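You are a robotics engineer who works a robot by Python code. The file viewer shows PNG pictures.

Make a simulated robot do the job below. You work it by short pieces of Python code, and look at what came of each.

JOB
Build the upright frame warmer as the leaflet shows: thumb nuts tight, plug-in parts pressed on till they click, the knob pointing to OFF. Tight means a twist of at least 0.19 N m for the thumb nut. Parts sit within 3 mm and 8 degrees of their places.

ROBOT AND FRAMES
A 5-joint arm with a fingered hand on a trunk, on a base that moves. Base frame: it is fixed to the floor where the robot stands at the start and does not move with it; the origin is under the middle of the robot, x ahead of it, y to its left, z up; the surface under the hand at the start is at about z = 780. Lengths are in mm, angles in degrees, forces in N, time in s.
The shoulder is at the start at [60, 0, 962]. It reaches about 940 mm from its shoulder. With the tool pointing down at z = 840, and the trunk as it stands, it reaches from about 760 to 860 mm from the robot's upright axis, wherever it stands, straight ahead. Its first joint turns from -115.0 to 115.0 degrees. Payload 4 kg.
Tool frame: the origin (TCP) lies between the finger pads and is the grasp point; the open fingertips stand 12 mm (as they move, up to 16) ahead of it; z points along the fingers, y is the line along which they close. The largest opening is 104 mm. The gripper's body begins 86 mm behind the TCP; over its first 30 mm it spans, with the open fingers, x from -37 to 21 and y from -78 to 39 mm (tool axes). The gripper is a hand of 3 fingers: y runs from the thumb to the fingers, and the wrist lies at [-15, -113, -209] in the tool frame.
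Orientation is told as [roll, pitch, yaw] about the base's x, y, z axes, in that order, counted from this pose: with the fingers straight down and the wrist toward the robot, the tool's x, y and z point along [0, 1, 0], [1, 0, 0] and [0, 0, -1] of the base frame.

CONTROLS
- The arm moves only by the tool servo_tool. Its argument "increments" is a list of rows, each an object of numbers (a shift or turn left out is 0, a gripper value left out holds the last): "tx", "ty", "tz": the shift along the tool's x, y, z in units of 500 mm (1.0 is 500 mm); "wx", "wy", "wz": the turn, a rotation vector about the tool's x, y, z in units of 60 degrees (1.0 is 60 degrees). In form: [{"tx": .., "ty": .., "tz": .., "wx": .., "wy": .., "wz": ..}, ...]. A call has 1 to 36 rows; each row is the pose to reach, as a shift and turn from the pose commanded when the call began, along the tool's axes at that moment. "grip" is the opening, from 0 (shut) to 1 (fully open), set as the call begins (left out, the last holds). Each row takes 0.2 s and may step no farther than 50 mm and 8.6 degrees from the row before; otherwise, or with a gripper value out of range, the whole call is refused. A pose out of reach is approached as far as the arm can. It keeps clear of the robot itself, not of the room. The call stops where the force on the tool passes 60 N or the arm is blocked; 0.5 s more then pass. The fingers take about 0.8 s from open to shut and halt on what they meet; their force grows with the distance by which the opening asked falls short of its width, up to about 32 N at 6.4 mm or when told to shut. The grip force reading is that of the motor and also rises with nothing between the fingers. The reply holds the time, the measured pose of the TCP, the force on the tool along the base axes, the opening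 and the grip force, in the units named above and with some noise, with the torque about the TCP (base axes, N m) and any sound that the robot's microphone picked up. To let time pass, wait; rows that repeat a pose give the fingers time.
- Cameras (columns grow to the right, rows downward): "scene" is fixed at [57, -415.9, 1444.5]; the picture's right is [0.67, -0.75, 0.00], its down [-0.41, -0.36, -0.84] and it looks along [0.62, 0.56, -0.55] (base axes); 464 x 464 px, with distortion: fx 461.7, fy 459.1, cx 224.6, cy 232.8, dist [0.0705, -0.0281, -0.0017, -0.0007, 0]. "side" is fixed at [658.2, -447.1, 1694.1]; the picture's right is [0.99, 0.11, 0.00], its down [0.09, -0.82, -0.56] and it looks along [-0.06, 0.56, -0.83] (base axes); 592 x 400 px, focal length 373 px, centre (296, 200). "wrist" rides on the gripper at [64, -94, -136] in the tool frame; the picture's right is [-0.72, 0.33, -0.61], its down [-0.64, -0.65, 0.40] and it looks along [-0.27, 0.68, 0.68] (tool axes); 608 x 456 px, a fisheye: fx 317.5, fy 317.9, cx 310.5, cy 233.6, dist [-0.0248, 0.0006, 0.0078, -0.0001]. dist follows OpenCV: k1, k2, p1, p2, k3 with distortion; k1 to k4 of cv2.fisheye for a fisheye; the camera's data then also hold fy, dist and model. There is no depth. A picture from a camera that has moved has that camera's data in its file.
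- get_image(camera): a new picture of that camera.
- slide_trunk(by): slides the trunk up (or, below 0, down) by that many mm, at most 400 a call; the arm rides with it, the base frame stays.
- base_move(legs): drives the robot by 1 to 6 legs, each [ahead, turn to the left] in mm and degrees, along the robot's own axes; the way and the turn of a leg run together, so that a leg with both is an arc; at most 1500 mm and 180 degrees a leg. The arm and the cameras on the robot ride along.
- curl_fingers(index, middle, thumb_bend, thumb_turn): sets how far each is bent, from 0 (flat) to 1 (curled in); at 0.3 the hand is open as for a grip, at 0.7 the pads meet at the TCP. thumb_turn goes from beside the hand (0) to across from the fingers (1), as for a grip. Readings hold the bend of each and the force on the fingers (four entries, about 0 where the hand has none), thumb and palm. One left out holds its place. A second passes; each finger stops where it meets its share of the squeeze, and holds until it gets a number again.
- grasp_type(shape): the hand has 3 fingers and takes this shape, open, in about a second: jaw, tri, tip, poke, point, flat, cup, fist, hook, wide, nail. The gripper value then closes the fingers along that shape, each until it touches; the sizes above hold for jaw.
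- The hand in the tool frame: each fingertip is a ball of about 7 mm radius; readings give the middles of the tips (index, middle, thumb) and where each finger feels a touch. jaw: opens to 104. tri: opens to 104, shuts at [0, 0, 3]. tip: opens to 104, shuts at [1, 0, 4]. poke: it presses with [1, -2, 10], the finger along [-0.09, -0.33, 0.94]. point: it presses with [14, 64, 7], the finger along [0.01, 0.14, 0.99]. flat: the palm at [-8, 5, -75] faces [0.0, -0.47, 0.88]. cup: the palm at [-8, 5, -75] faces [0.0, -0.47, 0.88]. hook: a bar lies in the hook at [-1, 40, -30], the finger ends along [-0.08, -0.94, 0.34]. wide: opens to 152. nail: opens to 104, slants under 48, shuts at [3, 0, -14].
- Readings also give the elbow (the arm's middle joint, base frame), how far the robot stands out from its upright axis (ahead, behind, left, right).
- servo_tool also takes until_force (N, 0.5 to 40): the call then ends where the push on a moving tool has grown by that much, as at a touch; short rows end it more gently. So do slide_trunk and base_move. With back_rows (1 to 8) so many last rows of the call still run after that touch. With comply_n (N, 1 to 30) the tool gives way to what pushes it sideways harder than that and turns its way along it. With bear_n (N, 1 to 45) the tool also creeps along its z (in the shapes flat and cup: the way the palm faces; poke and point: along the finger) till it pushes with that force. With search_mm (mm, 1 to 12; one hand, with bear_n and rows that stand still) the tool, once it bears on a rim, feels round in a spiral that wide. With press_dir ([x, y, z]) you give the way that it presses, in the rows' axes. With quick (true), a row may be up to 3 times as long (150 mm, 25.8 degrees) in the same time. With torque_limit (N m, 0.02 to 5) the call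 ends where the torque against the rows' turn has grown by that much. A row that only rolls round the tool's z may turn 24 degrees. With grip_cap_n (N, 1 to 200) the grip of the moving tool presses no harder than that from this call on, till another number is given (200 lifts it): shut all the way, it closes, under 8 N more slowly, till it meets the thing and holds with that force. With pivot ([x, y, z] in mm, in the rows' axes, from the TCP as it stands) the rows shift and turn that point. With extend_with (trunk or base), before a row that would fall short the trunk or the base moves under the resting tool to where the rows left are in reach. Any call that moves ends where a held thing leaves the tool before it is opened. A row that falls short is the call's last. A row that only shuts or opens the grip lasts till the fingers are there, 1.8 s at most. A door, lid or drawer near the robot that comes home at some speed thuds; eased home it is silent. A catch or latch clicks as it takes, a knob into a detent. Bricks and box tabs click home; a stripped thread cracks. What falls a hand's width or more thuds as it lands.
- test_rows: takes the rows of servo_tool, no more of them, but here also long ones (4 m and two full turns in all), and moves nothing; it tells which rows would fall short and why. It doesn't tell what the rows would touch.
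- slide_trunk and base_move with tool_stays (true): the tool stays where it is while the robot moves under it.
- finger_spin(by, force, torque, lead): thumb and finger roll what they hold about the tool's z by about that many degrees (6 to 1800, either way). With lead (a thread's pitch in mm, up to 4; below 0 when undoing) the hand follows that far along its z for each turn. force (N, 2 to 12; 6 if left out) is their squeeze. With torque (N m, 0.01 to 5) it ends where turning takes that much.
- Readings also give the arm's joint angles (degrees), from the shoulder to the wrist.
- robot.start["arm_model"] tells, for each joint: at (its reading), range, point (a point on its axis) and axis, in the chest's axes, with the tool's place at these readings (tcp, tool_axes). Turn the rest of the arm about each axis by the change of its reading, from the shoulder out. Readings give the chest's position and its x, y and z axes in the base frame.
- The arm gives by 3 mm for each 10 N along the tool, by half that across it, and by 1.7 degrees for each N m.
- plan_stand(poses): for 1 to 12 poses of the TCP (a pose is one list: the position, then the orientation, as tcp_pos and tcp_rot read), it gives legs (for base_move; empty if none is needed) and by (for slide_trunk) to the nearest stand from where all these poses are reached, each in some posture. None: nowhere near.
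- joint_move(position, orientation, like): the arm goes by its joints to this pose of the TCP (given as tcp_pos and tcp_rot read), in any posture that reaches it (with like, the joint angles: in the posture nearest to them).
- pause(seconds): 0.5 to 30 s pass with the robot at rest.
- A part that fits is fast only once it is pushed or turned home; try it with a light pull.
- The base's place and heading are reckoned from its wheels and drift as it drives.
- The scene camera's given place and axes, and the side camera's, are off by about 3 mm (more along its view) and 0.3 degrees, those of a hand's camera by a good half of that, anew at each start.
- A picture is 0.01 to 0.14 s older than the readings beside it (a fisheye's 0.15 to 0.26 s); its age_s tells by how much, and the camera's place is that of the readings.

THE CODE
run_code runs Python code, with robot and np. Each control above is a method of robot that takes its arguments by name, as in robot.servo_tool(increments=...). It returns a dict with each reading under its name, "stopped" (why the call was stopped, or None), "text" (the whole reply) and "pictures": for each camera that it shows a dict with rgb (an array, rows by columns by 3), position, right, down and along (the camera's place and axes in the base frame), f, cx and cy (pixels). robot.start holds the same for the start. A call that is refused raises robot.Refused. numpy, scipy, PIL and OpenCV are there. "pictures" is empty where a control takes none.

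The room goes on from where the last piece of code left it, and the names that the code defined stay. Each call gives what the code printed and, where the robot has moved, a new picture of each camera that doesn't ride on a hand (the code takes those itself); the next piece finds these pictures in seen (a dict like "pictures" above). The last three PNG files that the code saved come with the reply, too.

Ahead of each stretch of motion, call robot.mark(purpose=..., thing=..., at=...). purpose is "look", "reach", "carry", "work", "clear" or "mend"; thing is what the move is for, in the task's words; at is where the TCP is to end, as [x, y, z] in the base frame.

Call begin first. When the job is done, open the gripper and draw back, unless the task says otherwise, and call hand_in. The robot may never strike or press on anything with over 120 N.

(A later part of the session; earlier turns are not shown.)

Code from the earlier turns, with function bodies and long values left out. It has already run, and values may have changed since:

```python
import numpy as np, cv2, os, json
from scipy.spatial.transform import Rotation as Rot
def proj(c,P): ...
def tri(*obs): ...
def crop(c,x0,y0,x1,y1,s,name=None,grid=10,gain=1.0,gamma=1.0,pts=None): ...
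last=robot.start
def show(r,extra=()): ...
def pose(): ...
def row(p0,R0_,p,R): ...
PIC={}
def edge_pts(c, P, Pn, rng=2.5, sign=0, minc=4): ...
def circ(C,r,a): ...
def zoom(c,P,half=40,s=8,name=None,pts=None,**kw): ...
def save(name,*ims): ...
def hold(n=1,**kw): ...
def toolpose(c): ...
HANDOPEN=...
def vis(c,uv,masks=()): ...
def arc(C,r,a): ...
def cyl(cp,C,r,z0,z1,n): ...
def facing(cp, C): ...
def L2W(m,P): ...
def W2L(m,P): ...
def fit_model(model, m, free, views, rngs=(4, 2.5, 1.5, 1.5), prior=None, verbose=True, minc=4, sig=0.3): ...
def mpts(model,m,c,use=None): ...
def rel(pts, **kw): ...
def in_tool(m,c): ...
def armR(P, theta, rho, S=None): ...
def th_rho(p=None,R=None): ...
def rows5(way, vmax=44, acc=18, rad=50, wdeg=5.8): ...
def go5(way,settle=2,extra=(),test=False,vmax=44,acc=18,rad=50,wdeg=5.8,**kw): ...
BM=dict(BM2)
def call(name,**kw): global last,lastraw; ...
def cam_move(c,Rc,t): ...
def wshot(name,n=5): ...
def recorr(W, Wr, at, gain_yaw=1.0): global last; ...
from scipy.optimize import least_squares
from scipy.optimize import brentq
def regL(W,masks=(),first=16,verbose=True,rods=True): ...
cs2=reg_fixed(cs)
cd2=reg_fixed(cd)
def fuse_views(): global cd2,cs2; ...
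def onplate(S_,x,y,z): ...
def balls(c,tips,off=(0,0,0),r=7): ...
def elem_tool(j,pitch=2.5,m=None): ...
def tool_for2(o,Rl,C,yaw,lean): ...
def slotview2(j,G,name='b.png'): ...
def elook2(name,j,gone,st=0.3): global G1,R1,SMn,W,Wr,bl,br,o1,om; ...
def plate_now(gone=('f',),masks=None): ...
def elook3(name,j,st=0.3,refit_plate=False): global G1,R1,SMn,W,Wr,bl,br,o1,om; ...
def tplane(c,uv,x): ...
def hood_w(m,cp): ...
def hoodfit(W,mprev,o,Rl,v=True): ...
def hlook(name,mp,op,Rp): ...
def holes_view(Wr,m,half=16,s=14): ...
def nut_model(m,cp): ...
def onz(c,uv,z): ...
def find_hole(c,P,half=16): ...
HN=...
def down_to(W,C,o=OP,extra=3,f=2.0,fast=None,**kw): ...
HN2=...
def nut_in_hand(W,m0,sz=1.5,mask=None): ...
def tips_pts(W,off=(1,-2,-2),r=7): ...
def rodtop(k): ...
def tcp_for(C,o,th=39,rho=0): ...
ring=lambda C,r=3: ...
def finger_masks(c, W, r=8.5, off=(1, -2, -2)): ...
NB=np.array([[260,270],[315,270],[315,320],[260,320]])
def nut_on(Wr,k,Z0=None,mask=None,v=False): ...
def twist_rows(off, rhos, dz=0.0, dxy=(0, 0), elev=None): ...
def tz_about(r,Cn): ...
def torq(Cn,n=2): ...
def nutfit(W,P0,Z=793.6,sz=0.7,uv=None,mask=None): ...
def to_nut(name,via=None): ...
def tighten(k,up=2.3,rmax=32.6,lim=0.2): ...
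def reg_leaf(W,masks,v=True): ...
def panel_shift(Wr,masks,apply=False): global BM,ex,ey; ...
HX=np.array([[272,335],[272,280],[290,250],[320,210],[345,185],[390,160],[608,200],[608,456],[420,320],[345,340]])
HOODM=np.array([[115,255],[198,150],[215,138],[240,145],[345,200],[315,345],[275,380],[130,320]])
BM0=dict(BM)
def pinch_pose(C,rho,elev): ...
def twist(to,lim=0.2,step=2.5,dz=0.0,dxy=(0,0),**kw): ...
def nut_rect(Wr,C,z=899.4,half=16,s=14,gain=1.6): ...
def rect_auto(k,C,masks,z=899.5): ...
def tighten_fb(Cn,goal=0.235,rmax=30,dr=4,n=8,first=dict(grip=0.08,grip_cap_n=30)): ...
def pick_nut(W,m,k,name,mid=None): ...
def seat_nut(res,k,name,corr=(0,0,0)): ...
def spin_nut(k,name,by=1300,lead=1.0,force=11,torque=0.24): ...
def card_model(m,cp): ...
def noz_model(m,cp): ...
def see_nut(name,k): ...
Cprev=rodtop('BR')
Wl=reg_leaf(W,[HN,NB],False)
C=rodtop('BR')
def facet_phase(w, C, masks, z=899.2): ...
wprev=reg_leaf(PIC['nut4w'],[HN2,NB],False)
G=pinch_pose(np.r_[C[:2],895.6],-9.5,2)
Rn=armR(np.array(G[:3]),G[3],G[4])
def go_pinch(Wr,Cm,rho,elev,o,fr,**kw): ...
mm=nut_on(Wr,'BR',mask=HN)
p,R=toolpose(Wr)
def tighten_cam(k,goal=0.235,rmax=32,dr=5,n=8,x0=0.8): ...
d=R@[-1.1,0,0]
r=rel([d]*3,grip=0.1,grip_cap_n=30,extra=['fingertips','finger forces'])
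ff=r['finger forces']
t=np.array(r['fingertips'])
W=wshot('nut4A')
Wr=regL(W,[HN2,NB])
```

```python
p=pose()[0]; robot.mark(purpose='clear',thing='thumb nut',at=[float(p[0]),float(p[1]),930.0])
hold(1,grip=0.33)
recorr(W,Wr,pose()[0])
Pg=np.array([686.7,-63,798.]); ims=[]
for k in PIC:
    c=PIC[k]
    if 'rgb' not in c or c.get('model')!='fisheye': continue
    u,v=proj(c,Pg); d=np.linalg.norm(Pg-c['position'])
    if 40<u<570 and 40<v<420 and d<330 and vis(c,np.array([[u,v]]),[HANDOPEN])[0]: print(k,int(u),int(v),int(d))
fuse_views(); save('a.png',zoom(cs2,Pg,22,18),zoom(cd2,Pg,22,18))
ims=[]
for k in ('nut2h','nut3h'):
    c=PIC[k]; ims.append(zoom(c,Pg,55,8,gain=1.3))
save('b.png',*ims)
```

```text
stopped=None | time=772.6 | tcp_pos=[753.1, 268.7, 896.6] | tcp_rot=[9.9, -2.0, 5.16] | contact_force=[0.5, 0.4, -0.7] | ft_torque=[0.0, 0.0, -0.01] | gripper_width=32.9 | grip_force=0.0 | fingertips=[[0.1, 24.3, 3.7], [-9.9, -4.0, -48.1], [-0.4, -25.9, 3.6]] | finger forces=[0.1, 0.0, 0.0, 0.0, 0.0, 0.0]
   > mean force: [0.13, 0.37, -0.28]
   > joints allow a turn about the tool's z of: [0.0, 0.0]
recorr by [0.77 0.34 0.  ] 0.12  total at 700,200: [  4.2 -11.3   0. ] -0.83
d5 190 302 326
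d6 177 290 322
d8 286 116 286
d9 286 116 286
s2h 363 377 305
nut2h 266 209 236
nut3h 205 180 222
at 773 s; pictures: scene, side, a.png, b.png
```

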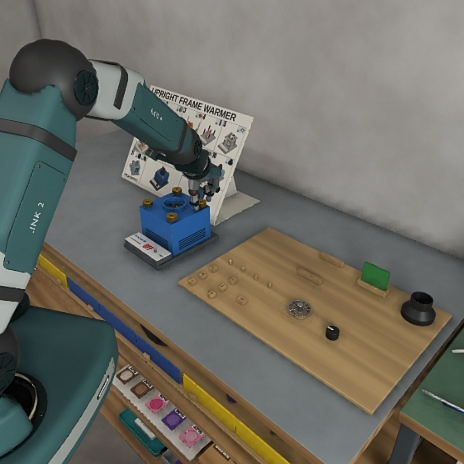

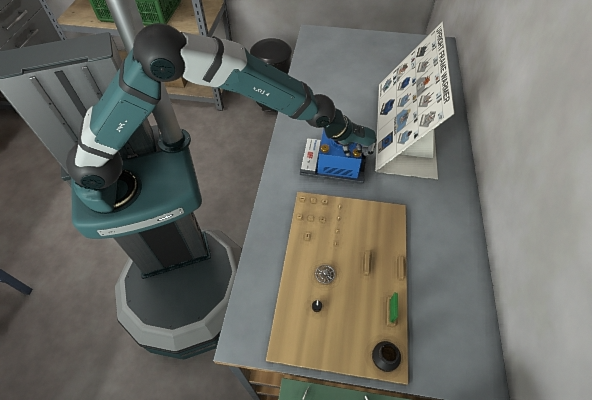

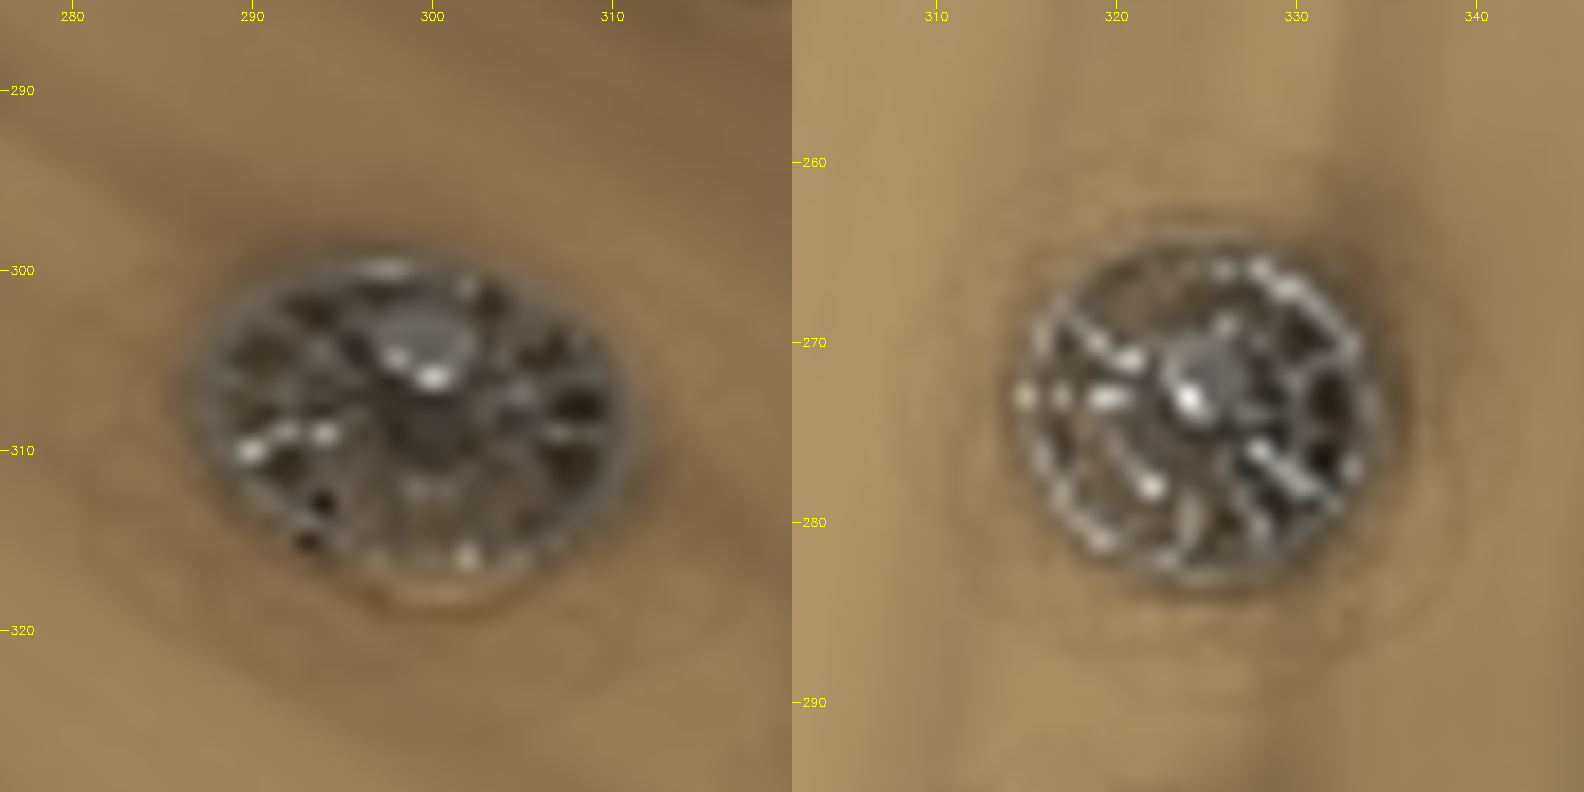

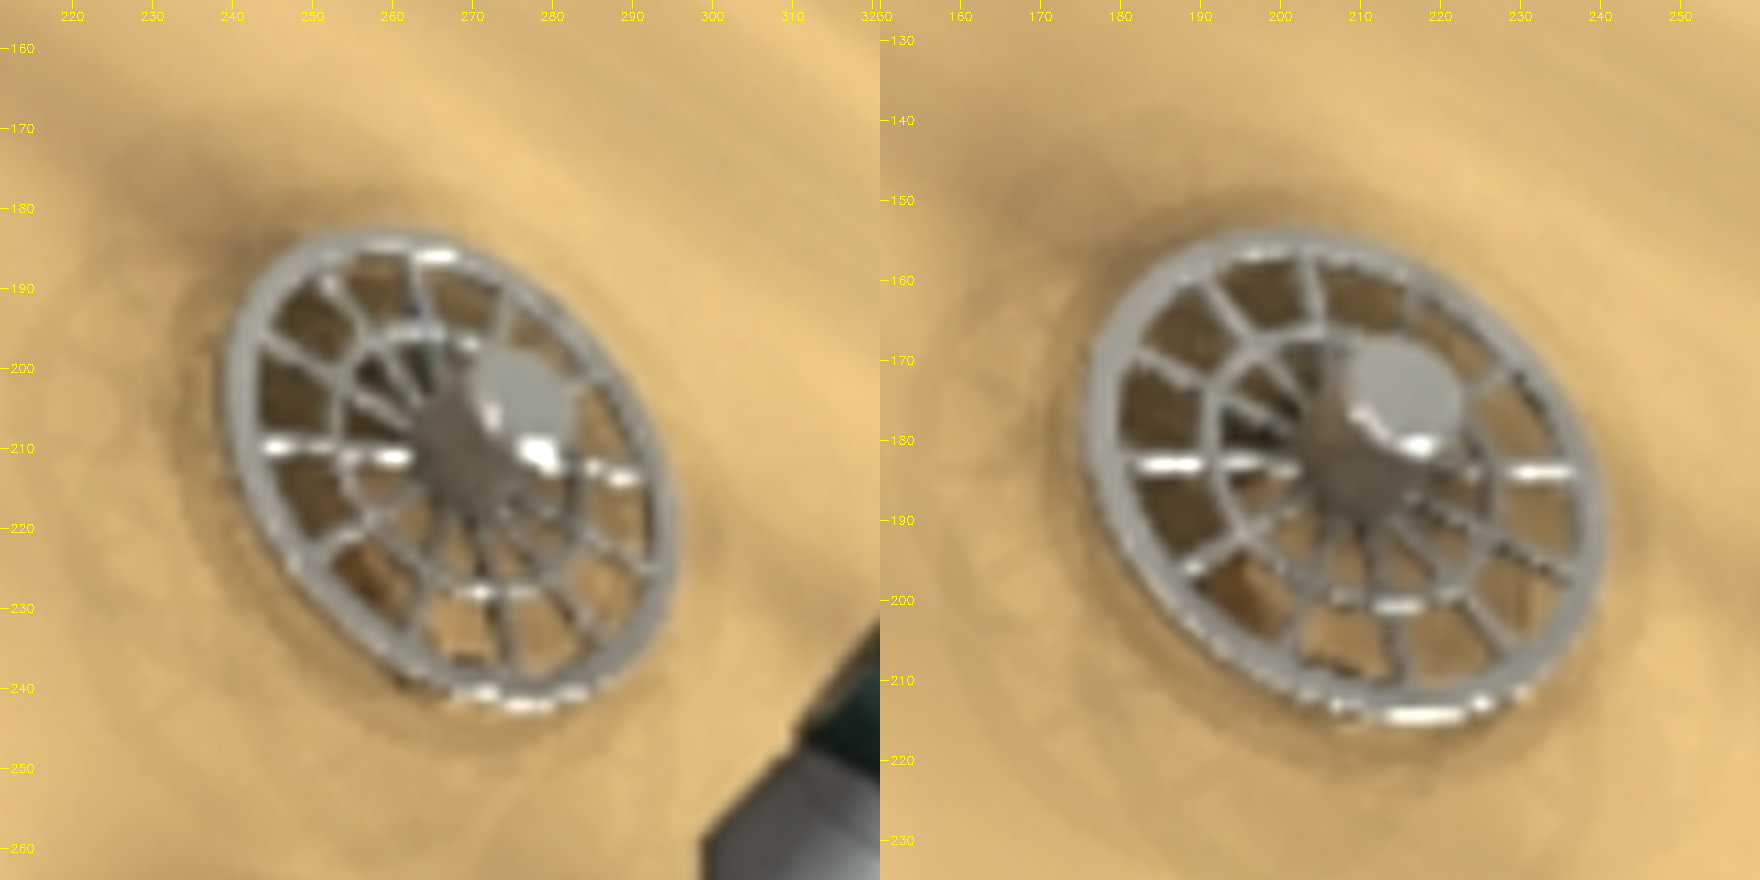

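```python
def grille_model(m,cp):
    E={}; f=facing(cp,(0,0)); R_,t=m['R'],m['t']
    E['rim_far']=arc([0,0,0],R_,f+180+np.arange(-85,86,7)); E['rim_bot']=arc([0,0,-t],R_,f+np.arange(-75,76,7)); E['rim_top']=arc([0,0,0],R_,f+np.arange(-75,76,7))
    E['rim_in']=arc([0,0,0],m['Ri'],f+np.arange(-60,61,6))
    E['post_top']=arc([0,0,m['hp']],m['rp'],np.arange(0,360,20)); E['post_bot']=arc([0,0,0],m['rp'],f+np.arange(-70,71,14))
    for j,e in enumerate(cyl(cp,(0,0),m['rp'],1,m['hp']-1,5)): E['post_side%d'%j]=e
    return E
A,B=PIC['nut2h'],PIC['nut3h']
pt,e=tri((A,(276.3,204.5)),(B,(215.5,174))); pc,e2=tri((A,(267,212.5)),(B,(208,184))); print(pt,e,pc,e2)
GR=dict(X=pt[0],Y=pt[1],Z=pt[2]-12,yaw=0,R=23.5,Ri=21,t=2,hp=12,rp=5.3)
pt2,e=tri((cs2,(299.3,304.3)),(cd2,(325,272))); print(pt2,e)
GR['X'],GR['Y'],GR['Z']=pt2[0],pt2[1],pt2[2]-12
vs=[dict(cam=cs2,use=('rim_far','rim_bot','post_top')),dict(cam=cd2,use=('rim_far','rim_bot','post_top'))]+[dict(cam=c,st=2,sr=0.1,adj=np.r_[pt2-onz(c,uv,pt2[2]),0,0,0],skip=('rim_top',)) for c,uv in ((A,(276.3,204.5)),(B,(215.5,174)))]
GR,cg=fit_model(grille_model,GR,['X','Y','Z','R','Ri','t','hp','rp'],vs,rngs=(3,2,1.5,1.2),prior={'t':(2.2,0.5)})
save('a.png',*[zoom(c,L2W(GR,[0,0,4]),h,300/h,pts=mpts(grille_model,GR,c),gain=1.3) for c,h in zip(cg[1:],(14,38,40))])
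def neck_model(m,cp):
    E={}; f=facing(cp,(0,0)); h=m['nh']
    E['out_far']=arc([0,0,h],m['ro'],f+180+np.arange(-85,86,8)); E['out_near']=arc([0,0,h],m['ro'],f+np.arange(-80,81,8)); E['in_top']=arc([0,0,h],m['ri'],np.arange(0,360,8))
    E['ledge_out']=arc([0,0,m['lz']],m['ri'],f+180+np.arange(-60,61,8)); E['ledge_in']=arc([0,0,m['lz']],m['rb'],f+180+np.arange(-60,61,8)); E['bore_bot']=arc([0,0,m['bz']],m['rb'],f+180+np.arange(-60,61,8))
    E['foot']=arc([0,0,0],m['ro'],f+np.arange(-70,71,8))
    return E
Wn=regL(PIC['nut4y'],[HN,NB],verbose=False)
NK=dict(X=BM['X'],Y=BM['Y'],Z=885.3,yaw=0,nh=10,ro=28,ri=25,lz=2,rb=21.5,bz=-2)
save('b.png',zoom(Wn,L2W(NK,[0,0,5]),65,7,gain=1.5),zoom(Wn,L2W(NK,[0,0,5]),65,7,pts=mpts(neck_model,NK,Wn),gain=1.5))
```

```text
[688.32589095 -66.35484053 806.21210587] [array([-0.1,  0.1]), array([ 0. , -0.1])] [688.18335091 -66.15081948 793.75577154] [array([-0.1,  0.1]), array([ 0. , -0.2])]
[686.06707896 -63.63062365 808.53723391] [array([0.1, 0.1]), array([-0. , -0.1])]
{'X': '684.93±0.40', 'Y': '-64.45±0.39', 'Z': '800.57±0.64', 'R': '22.29±0.19', 'Ri': '20.81±0.21', 't': '2.34±0.35', 'hp': '10.82±0.24', 'rp': '5.81±0.10'}
  view n 59 med 0.34 adj [0. 0. 0. 0. 0. 0.]
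  view n 58 med 0.3 adj [0. 0. 0. 0. 0. 0.]
  view n 88 med 0.22 adj [ 0.9  -0.51  0.24  0.01 -0.   -0.  ]
  view n 91 med 0.26 adj [ 2.    0.38 -0.27  0.01 -0.   -0.  ]
at 773 s; pictures: a.png, b.png
```

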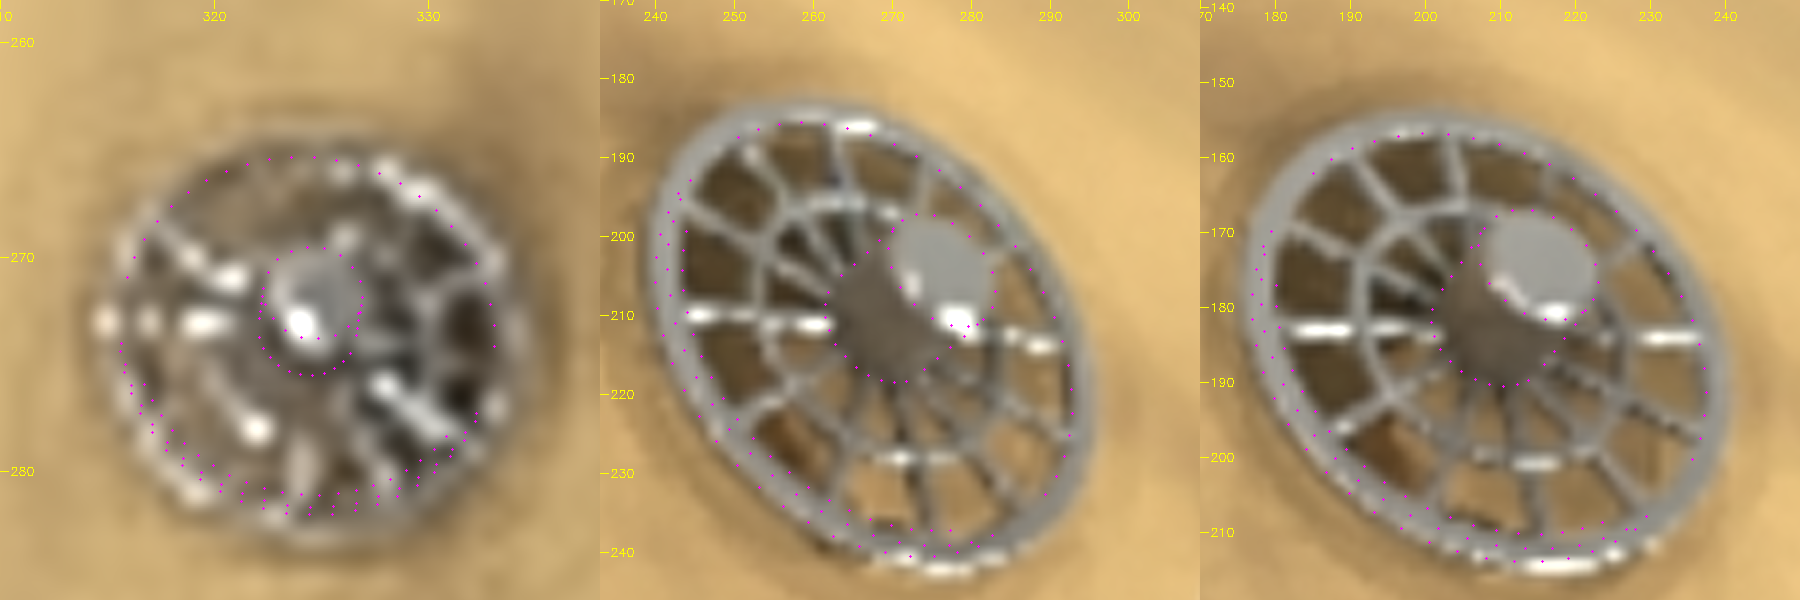

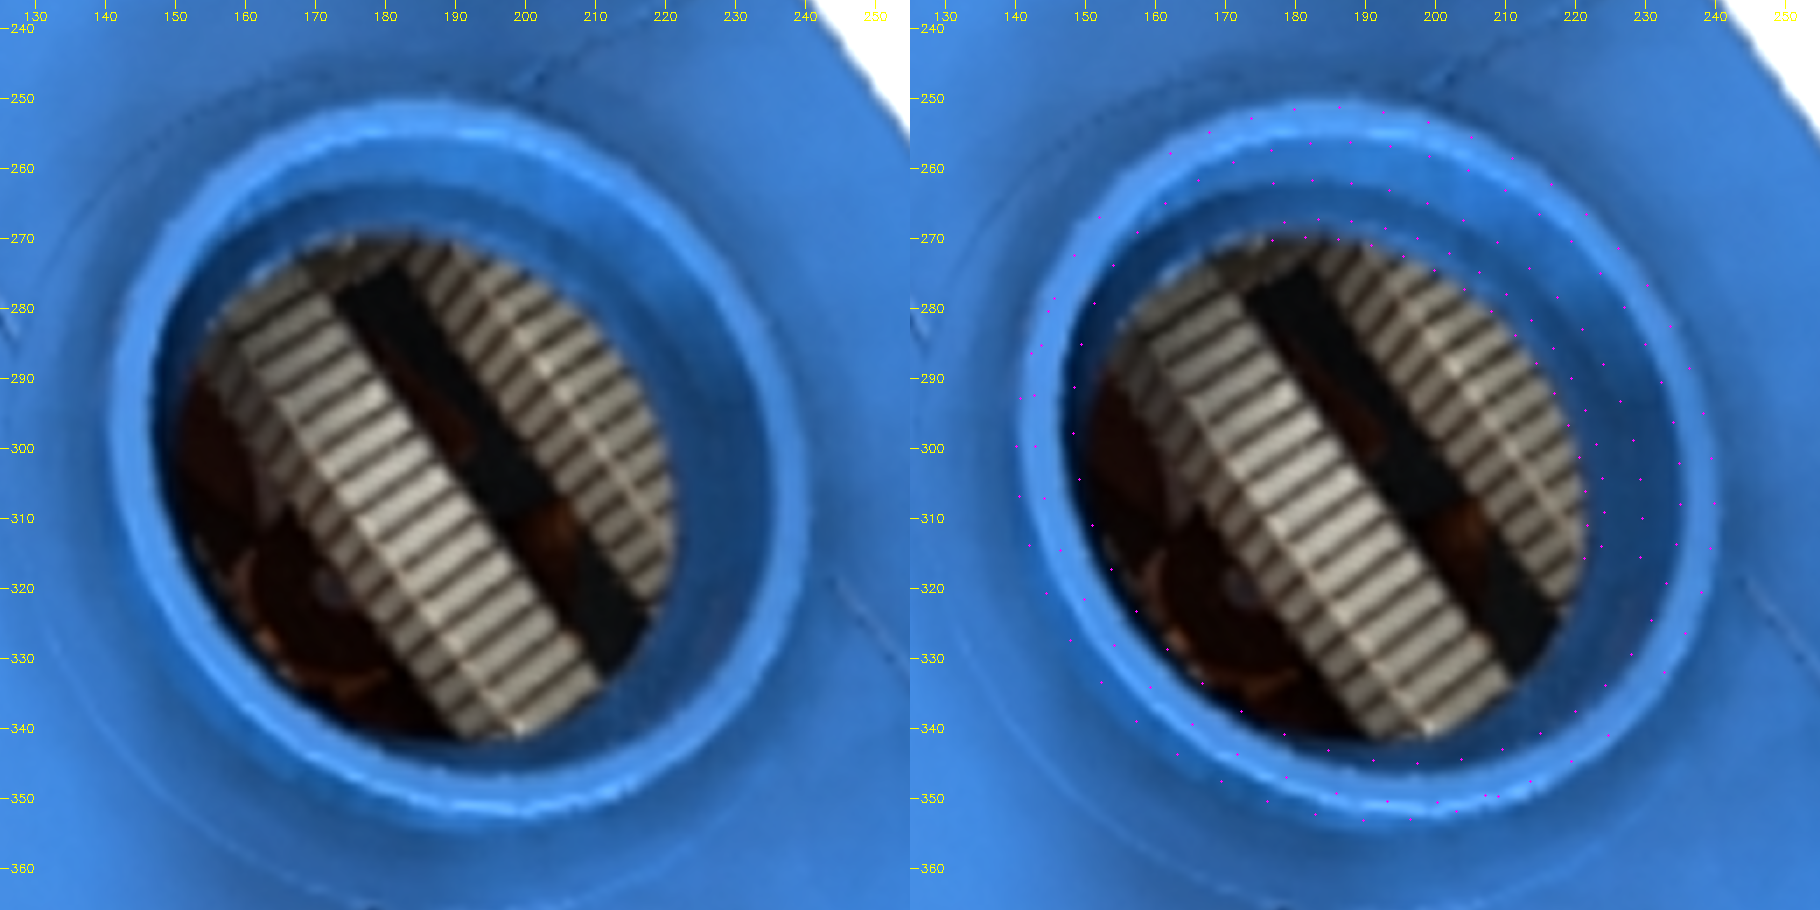

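```python
GR=dict(X=pt2[0],Y=pt2[1],Z=pt2[2]-12,yaw=0,R=25,Ri=22,t=2.2,hp=12,rp=5.9)
vs=[dict(cam=cs2,use=('post_top',)),dict(cam=cd2,use=('post_top',))]+[dict(cam=c,st=2,sr=0.1,adj=np.r_[pt2-onz(c,uv,pt2[2]),0,0,0],skip=('rim_top',)) for c,uv in ((A,(276.3,204.5)),(B,(215.5,174)))]
GR,cg=fit_model(grille_model,GR,['X','Y','Z','R','Ri','t','hp','rp'],vs,rngs=(1.8,1.5,1.2),prior={'t':(2.2,0.5),'Z':(796.5,1)},minc=3)
save('a.png',*[zoom(c,L2W(GR,[0,0,4]),h,300/h,pts=mpts(grille_model,GR,c),gain=1.3) for c,h in zip(cg[1:],(14,38,40))])
# neck: views with the warmer where it stood at that time, moved into today's place
def cam_to_now(c,Bthen):
    Rz=Rot.from_euler('z',BM['yaw']-Bthen['yaw'],degrees=True).as_matrix(); t=np.array([BM['X'],BM['Y'],0])-Rz@[Bthen['X'],Bthen['Y'],0]; return cam_move(c,Rz,t)
vs=[dict(cam=Wn,masks=[HN]),dict(cam=cam_to_now(reg_leaf(PIC['nut2u'],[HX,HOODM],False),dict(X=BM0['X']-2.91,Y=BM0['Y']-3.5,yaw=BM0['yaw']-2.18)),masks=[HX],st=0.3,sr=0.05),
    dict(cam=cam_to_now(reg_leaf(PIC['n1p'],[HN2,NB],False),dict(BM0,X=BM0['X']+0.29)),masks=[HN2],st=0.3,sr=0.05)]
NK=dict(NK,ro=28.5,ri=25.6,rb=21.8,lz=1.5,bz=-1.5)
NK,cn=fit_model(neck_model,NK,['X','Y','ro','ri','nh','lz','rb','bz'],vs,rngs=(2,1.5,1.2),minc=2)
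print(W2L(BM,L2W(NK,[0,0,0])))
save('b.png',*[zoom(c,L2W(NK,[0,0,5]),60,5,pts=mpts(neck_model,NK,c),gain=1.5) for c in cn])
```

```text
{'X': '686.16±0.57', 'Y': '-64.40±0.54', 'Z': '797.22±0.70', 'R': '23.30±0.22', 'Ri': '20.65±0.23', 't': '2.49±0.40', 'hp': '11.77±0.26', 'rp': '5.86±0.11'}
  view n 18 med 0.17 adj [0. 0. 0. 0. 0. 0.]
  view n 15 med 0.13 adj [0. 0. 0. 0. 0. 0.]
  view n 87 med 0.26 adj [-0.31  0.77  0.28  0.01  0.    0.  ]
  view n 79 med 0.27 adj [ 0.94  1.13 -0.21  0.    0.    0.  ]
{'X': '706.92±0.12', 'Y': '319.53±0.06', 'ro': '28.90±0.07', 'ri': '25.72±0.06', 'nh': '9.69±0.26', 'lz': '-0.00±0.32', 'rb': '21.43±0.23', 'bz': '-1.92±0.48'}
  view n 130 med 0.16 adj [0. 0. 0. 0. 0. 0.]
  view n 123 med 0.2 adj [ 0.13 -0.09  0.08 -0.   -0.   -0.  ]
  view n 113 med 0.2 adj [-0.01 -0.11 -0.1   0.   -0.    0.  ]
[-0.19345545  0.10182087 88.50936618]
at 773 s; pictures: a.png, b.png
```

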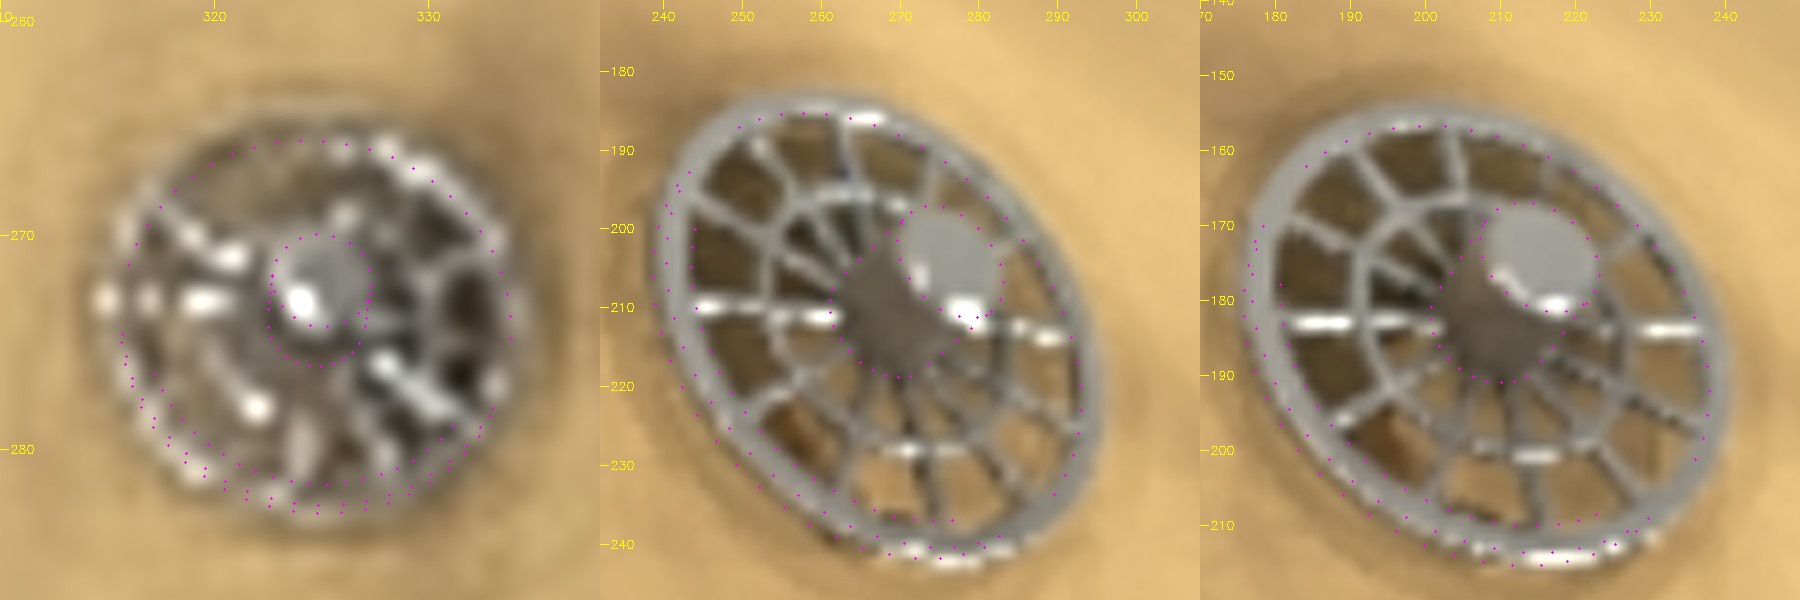

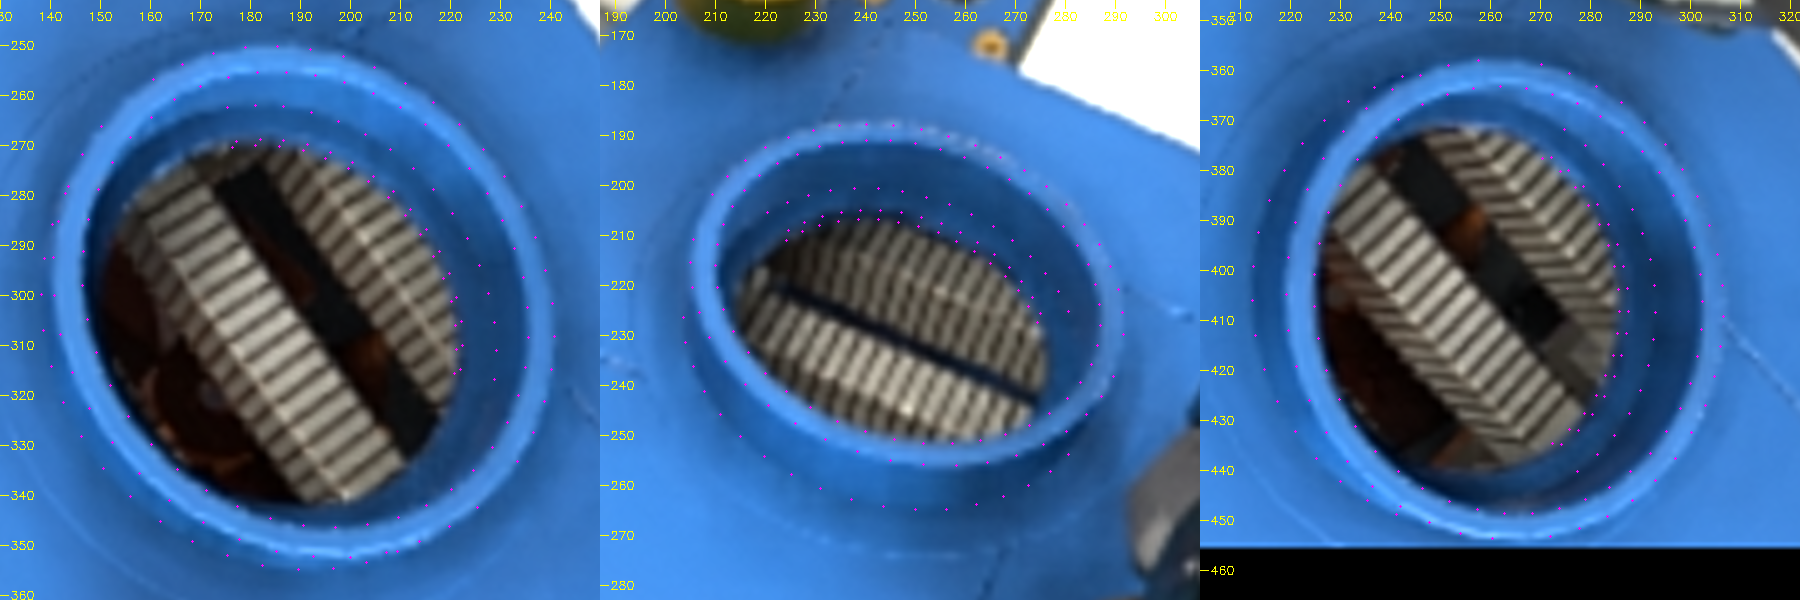

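```python
def chroma(c,kind):
    im=np.asarray(c['rgb'],np.float32); s=im.sum(2)+30
    g={'wood':(im[...,0]-im[...,2])/s*900+60,'blue':(im[...,2]-im[...,0])/s*500+60}[kind]
    return dict(c,rgb=np.repeat(g[...,None],3,2))
G2=dict(GR,R=25)
G2,c2=fit_model(grille_model,G2,['R'],[dict(cam=chroma(c,'wood'),use=('rim_far',)) for c in cg[2:]],rngs=(2.5,1.5))
save('a.png',*[zoom(c,L2W(GR,[0,0,4]),h,300/h,pts=mpts(grille_model,G2,c),gain=1.0) for c,h in zip(c2+[cg[3]],(38,40,40))])
```

```text
{'R': '26.35±0.13'}
  view n 25 med 0.31 adj [0. 0. 0. 0. 0. 0.]
  view n 25 med 0.25 adj [0. 0. 0. 0. 0. 0.]
at 773 s; pictures: a.png
```

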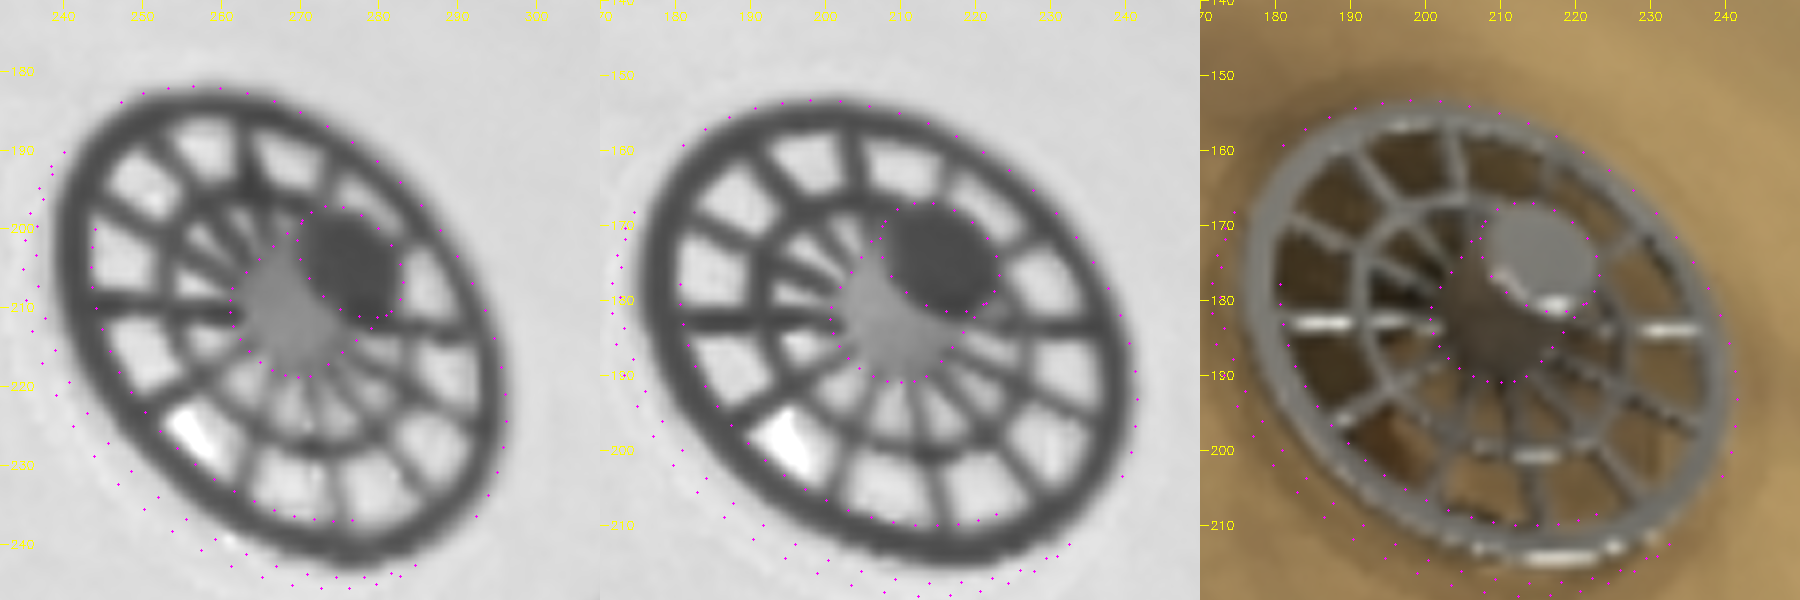

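```python
def grille_model(m,cp):
    E={}; f=facing(cp,(0,0)); R_,t=m['R'],m['t']
    E['rim_far']=arc([0,0,0],R_,f+180+np.arange(-85,86,7)); E['rim_bot']=arc([0,0,-t],R_,f+np.arange(-80,81,7))
    E['rimi_near']=arc([0,0,0],m['Ri'],f+np.arange(-75,76,5)); E['rimi_far']=arc([0,0,-t],m['Ri'],f+180+np.arange(-75,76,5))
    E['post_top']=arc([0,0,m['hp']],m['rp'],np.arange(0,360,20)); E['post_bot']=arc([0,0,m['pb']],m['rp'],f+np.arange(-70,71,14))
    for j,e in enumerate(cyl(cp,(0,0),m['rp'],1,m['hp']-1,5)): E['post_side%d'%j]=e
    return E
G2=dict(GR,R=24.8,Ri=21.5,t=2,pb=-2,Z=GR['Z']+2,hp=GR['hp']-2)
vs=[dict(cam=chroma(c,'wood'),use=('rim',)) for c in cg[2:]]+[dict(cam=c,use=('post',)) for c in cg[2:]]+[dict(cam=c,use=('post_top',)) for c in cg[:2]]
G2,c2=fit_model(grille_model,G2,['X','Y','Z','R','Ri','t','hp','rp','pb'],vs,rngs=(2,1.5,1.2))
save('a.png',*[zoom(c,L2W(GR,[0,0,4]),h,300/h,pts=mpts(grille_model,G2,c),gain=1.0) for c,h in zip([c2[0],c2[1],c2[3]],(38,40,40))])
```

```text
{'X': '686.13±0.34', 'Y': '-64.49±0.14', 'Z': '798.77±0.43', 'R': '25.12±0.13', 'Ri': '21.60±0.12', 't': '0.52±0.32', 'hp': '10.20±0.25', 'rp': '5.83±0.10', 'pb': '-0.86±0.39'}
  view n 106 med 0.21 adj [0. 0. 0. 0. 0. 0.]
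  view n 108 med 0.18 adj [0. 0. 0. 0. 0. 0.]
  view n 33 med 0.22 adj [0. 0. 0. 0. 0. 0.]
  view n 29 med 0.34 adj [0. 0. 0. 0. 0. 0.]
  view n 18 med 0.19 adj [0. 0. 0. 0. 0. 0.]
  view n 15 med 0.15 adj [0. 0. 0. 0. 0. 0.]
at 773 s; pictures: a.png
```

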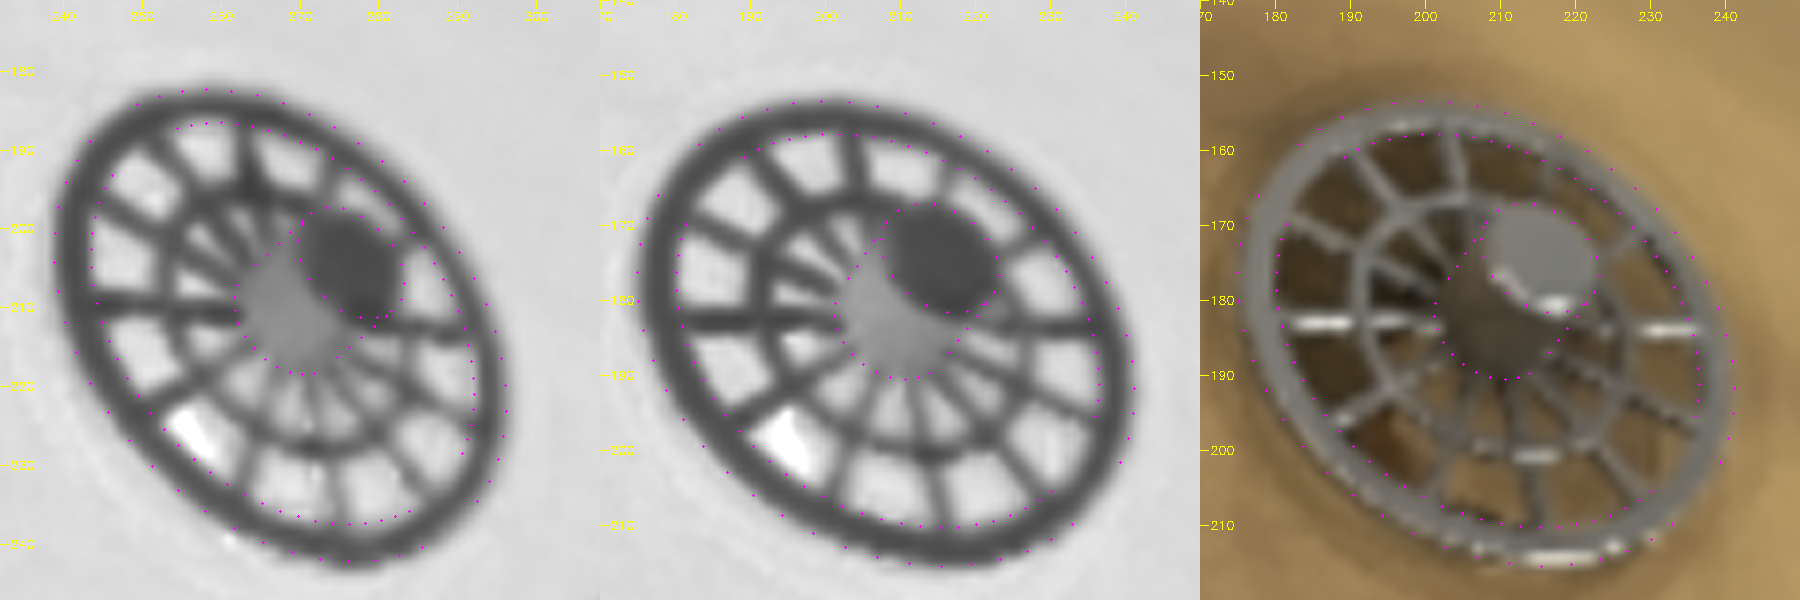

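```python
GR=G2; Cg=np.array([GR['X'],GR['Y']-1,GR['Z']+GR['hp']-1.5]); G=pinch_pose(Cg,0,1.5); p=pose()[0]; th,rho=th_rho()
r=go5([[p[0],p[1]-2,925,th,rho*0.8],[735,190,932,39,7]],rad=30,settle=0) if False else None
robot.mark(purpose='reach',thing='grille',at=[float(x) for x in G[:3]])
rows,Q=rows5([[p[0],p[1]-2,930,th,rho*0.8],[720,120,915,39,5],[G[0],G[1],865,G[3],0],[G[0],G[1],838,G[3],0]],rad=35)
r=call('servo_tool',increments=rows+[rows[-1]]*2); show(r,['fingertips'])
W=wshot('g_h'); save('a.png',crop(W,200,220,380,400,6,pts=mpts(grille_model,GR,W)))
```

```text
stopped=None | time=775.7 | tcp_pos=[693.8, -68.1, 837.8] | tcp_rot=[-0.2, -1.3, -12.93] | contact_force=[-1.1, 0.1, 0.7] | ft_torque=[0.01, 0.02, 0.02] | gripper_width=32.9 | grip_force=0.0 | fingertips=[[0.1, 24.3, 3.7], [-9.3, -3.3, -46.2], [-0.4, -25.9, 3.6]]
   > mean force: [-0.05, -0.02, -0.14]
   > joints allow a turn about the tool's z of: [0.0, 0.0]
g_h tool by camera [693.5 -69.4 836.9] [ -0.11  -1.37 -12.93]
at 776 s; pictures: scene, side, a.png
```

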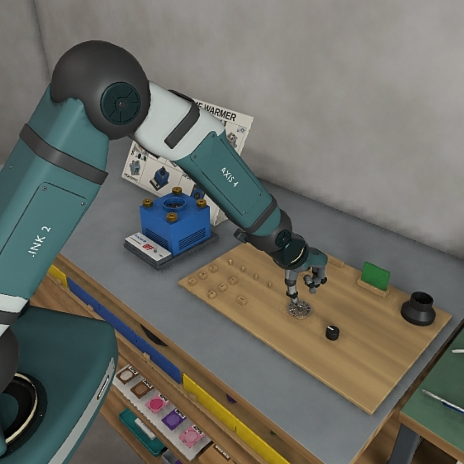

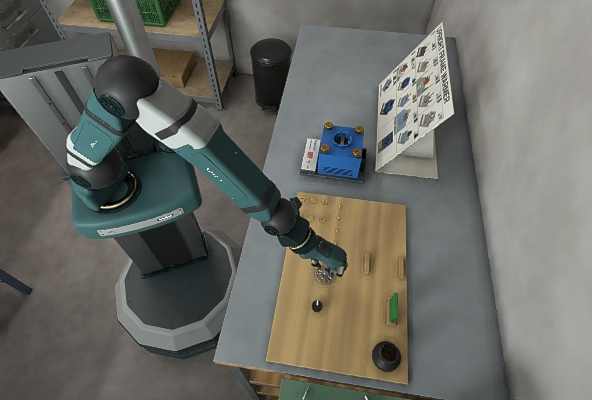

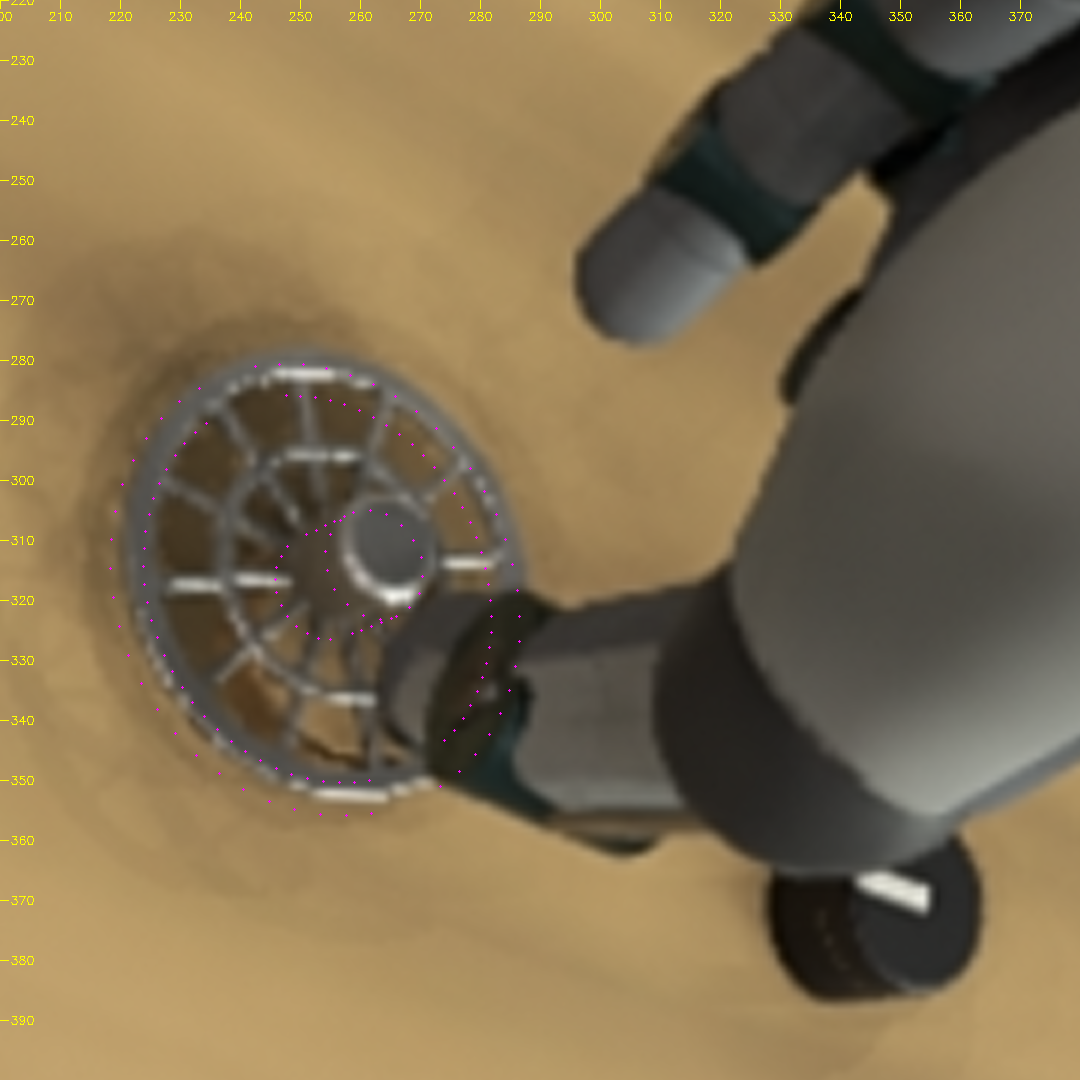

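```python
def grillefit(W,m0,uv=None,mask=None,kind='wood',free=('X','Y','Z'),prior=None,post=True):
    m=dict(m0); mask=HN if mask is None else mask
    if uv is not None:
        top=L2W(m,[0,0,m['hp']]); q=onz(W,uv,top[2]); m['X']+=q[0]-top[0]; m['Y']+=q[1]-top[1]
    vs=[dict(cam=chroma(W,kind),use=('rim',),masks=[mask])]+([dict(cam=W,use=('post',),masks=[mask])] if post else [])
    m,c=fit_model(grille_model,m,list(free),vs,rngs=(2.5,1.5,1.2),prior=prior); o,Rl=in_tool(m,W); print('post top in tool',(o+Rl@[0,0,m['hp']]).round(2)); return m
HNg=np.array([[260,372],[260,332],[270,316],[290,314],[316,312],[330,285],[310,281],[294,274],[292,255],[320,215],[345,185],[390,165],[608,200],[608,456],[420,330],[345,372],[290,385]])
mg=grillefit(W,GR,uv=(265,310.5),mask=HNg); mg2=grillefit(W,mg,mask=HNg,prior={'Z':(GR['Z']+0.5,0.7)})
save('a.png',crop(W,200,260,330,380,8,pts=mpts(grille_model,mg2,W)))
```

```text
{'X': '688.27±0.27', 'Y': '-65.24±0.22', 'Z': '799.27±0.55'}
  view n 85 med 0.21 adj [0. 0. 0. 0. 0. 0.]
  view n 29 med 0.25 adj [0. 0. 0. 0. 0. 0.]
post top in tool [ 2.89 -6.71 27.26]
{'X': '688.27±0.21', 'Y': '-65.23±0.18', 'Z': '799.28±0.43'}
  view n 85 med 0.21 adj [0. 0. 0. 0. 0. 0.]
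  view n 27 med 0.24 adj [0. 0. 0. 0. 0. 0.]
post top in tool [ 2.9  -6.71 27.25]
at 776 s; pictures: a.png
```

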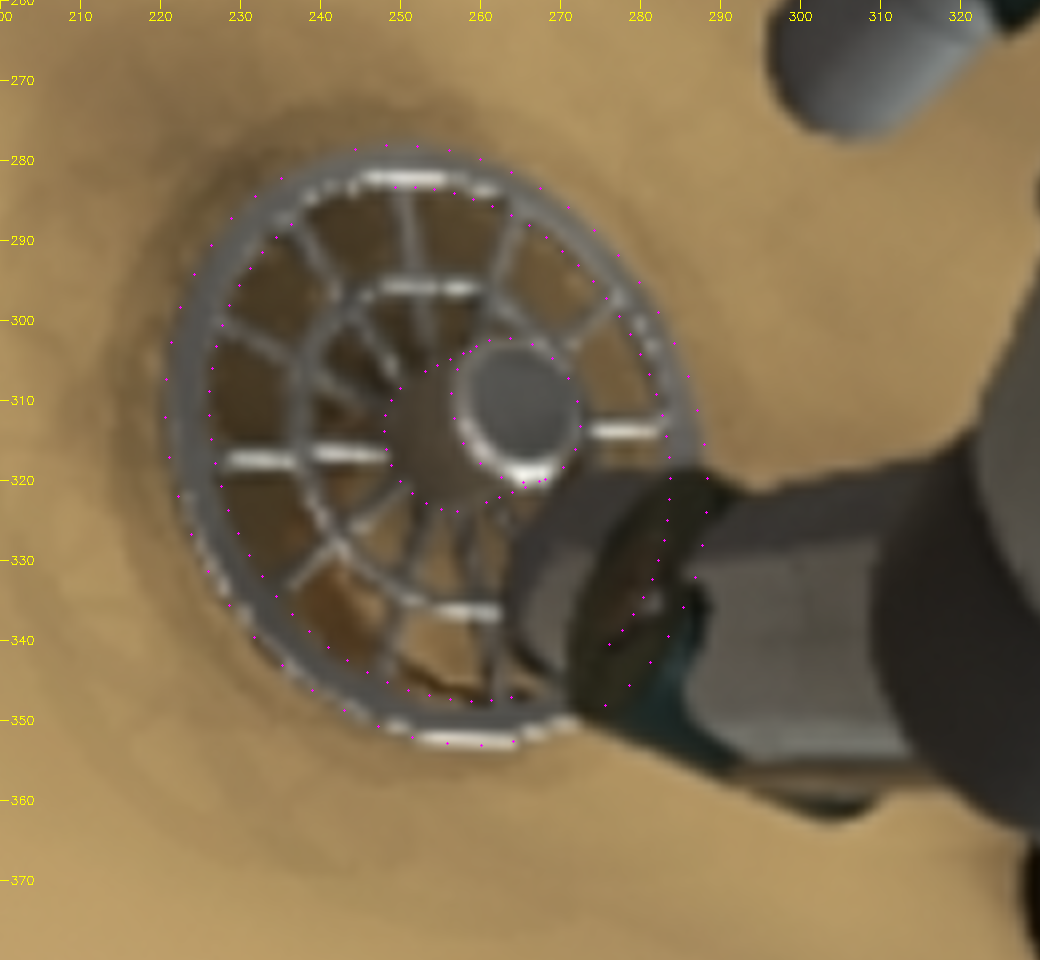

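```python
r=down_to(W,L2W(mg2,[0,0,mg2['hp']-1.5]),o=np.array([0.6,-2.5,1.6]),extra=2.5,f=2.8,grip=0.18)
W=wshot('g_l'); 
HNs=np.array([[266,360],[264,322],[276,303],[296,302],[316,304],[330,288],[312,294],[300,293],[289,284],[288,268],[320,215],[345,185],[390,165],[608,200],[608,456],[420,330],[345,372],[290,385]])
ml=grillefit(W,mg2,mask=HNs,prior={'Z':(mg2['Z'],1.0)},post=False)
p,R=toolpose(W); print('tip centres',[(p+R@(t+[1,-2,-2])).round(1) for t in W['tips'][[0,2]]],L2W(ml,[0,0,ml['hp']]).round(1))
save('a.png',crop(W,230,240,350,360,8,pts=np.r_[mpts(grille_model,ml,W),tips_pts(W)]))
```

```text
shift [ -3.     3.   -27.25]
stopped=stopped in row 7: the force on the tool changed by as much as was asked; the commanded pose now lies on the row's line, as far along as the tool got | time=777.8 | tcp_pos=[689.4, -63.3, 810.3] | tcp_rot=[-0.1, -1.3, -12.83] | contact_force=[0.2, -0.1, 0.5] | ft_torque=[-0.02, -0.01, 0.0] | gripper_width=19.5 | grip_force=0.1 | fingertips=[[-0.3, 16.3, 4.5], [-8.9, -2.9, -46.9], [-0.6, -17.1, 2.6]] | finger forces=[0.6, 0.1, 0.1, 0.0, 0.4, 0.1]
   > touch: [[3.1, 18.5, 12.2], -, [-2.9, -18.8, 11.3]]
   > joints allow a turn about the tool's z of: [0.0, 0.0]
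   > stopped in row 7: the force on the tool changed by as much as was asked; the commanded pose now lies on the row's line, as far along as the tool got
g_l tool by camera [689.2 -65.7 810.2] [  0.03  -1.29 -12.97]
{'X': '687.52±0.43', 'Y': '-66.03±0.30', 'Z': '799.34±0.69'}
  view n 48 med 0.17 adj [0. 0. 0. 0. 0. 0.]
post top in tool [-0.7  -1.6   0.63]
tip centres [array([703.4, -68.2, 808. ]), array([670.7, -61. , 809.2])] [687.5 -66.  809.5]
at 778 s; pictures: scene, side, a.png
```

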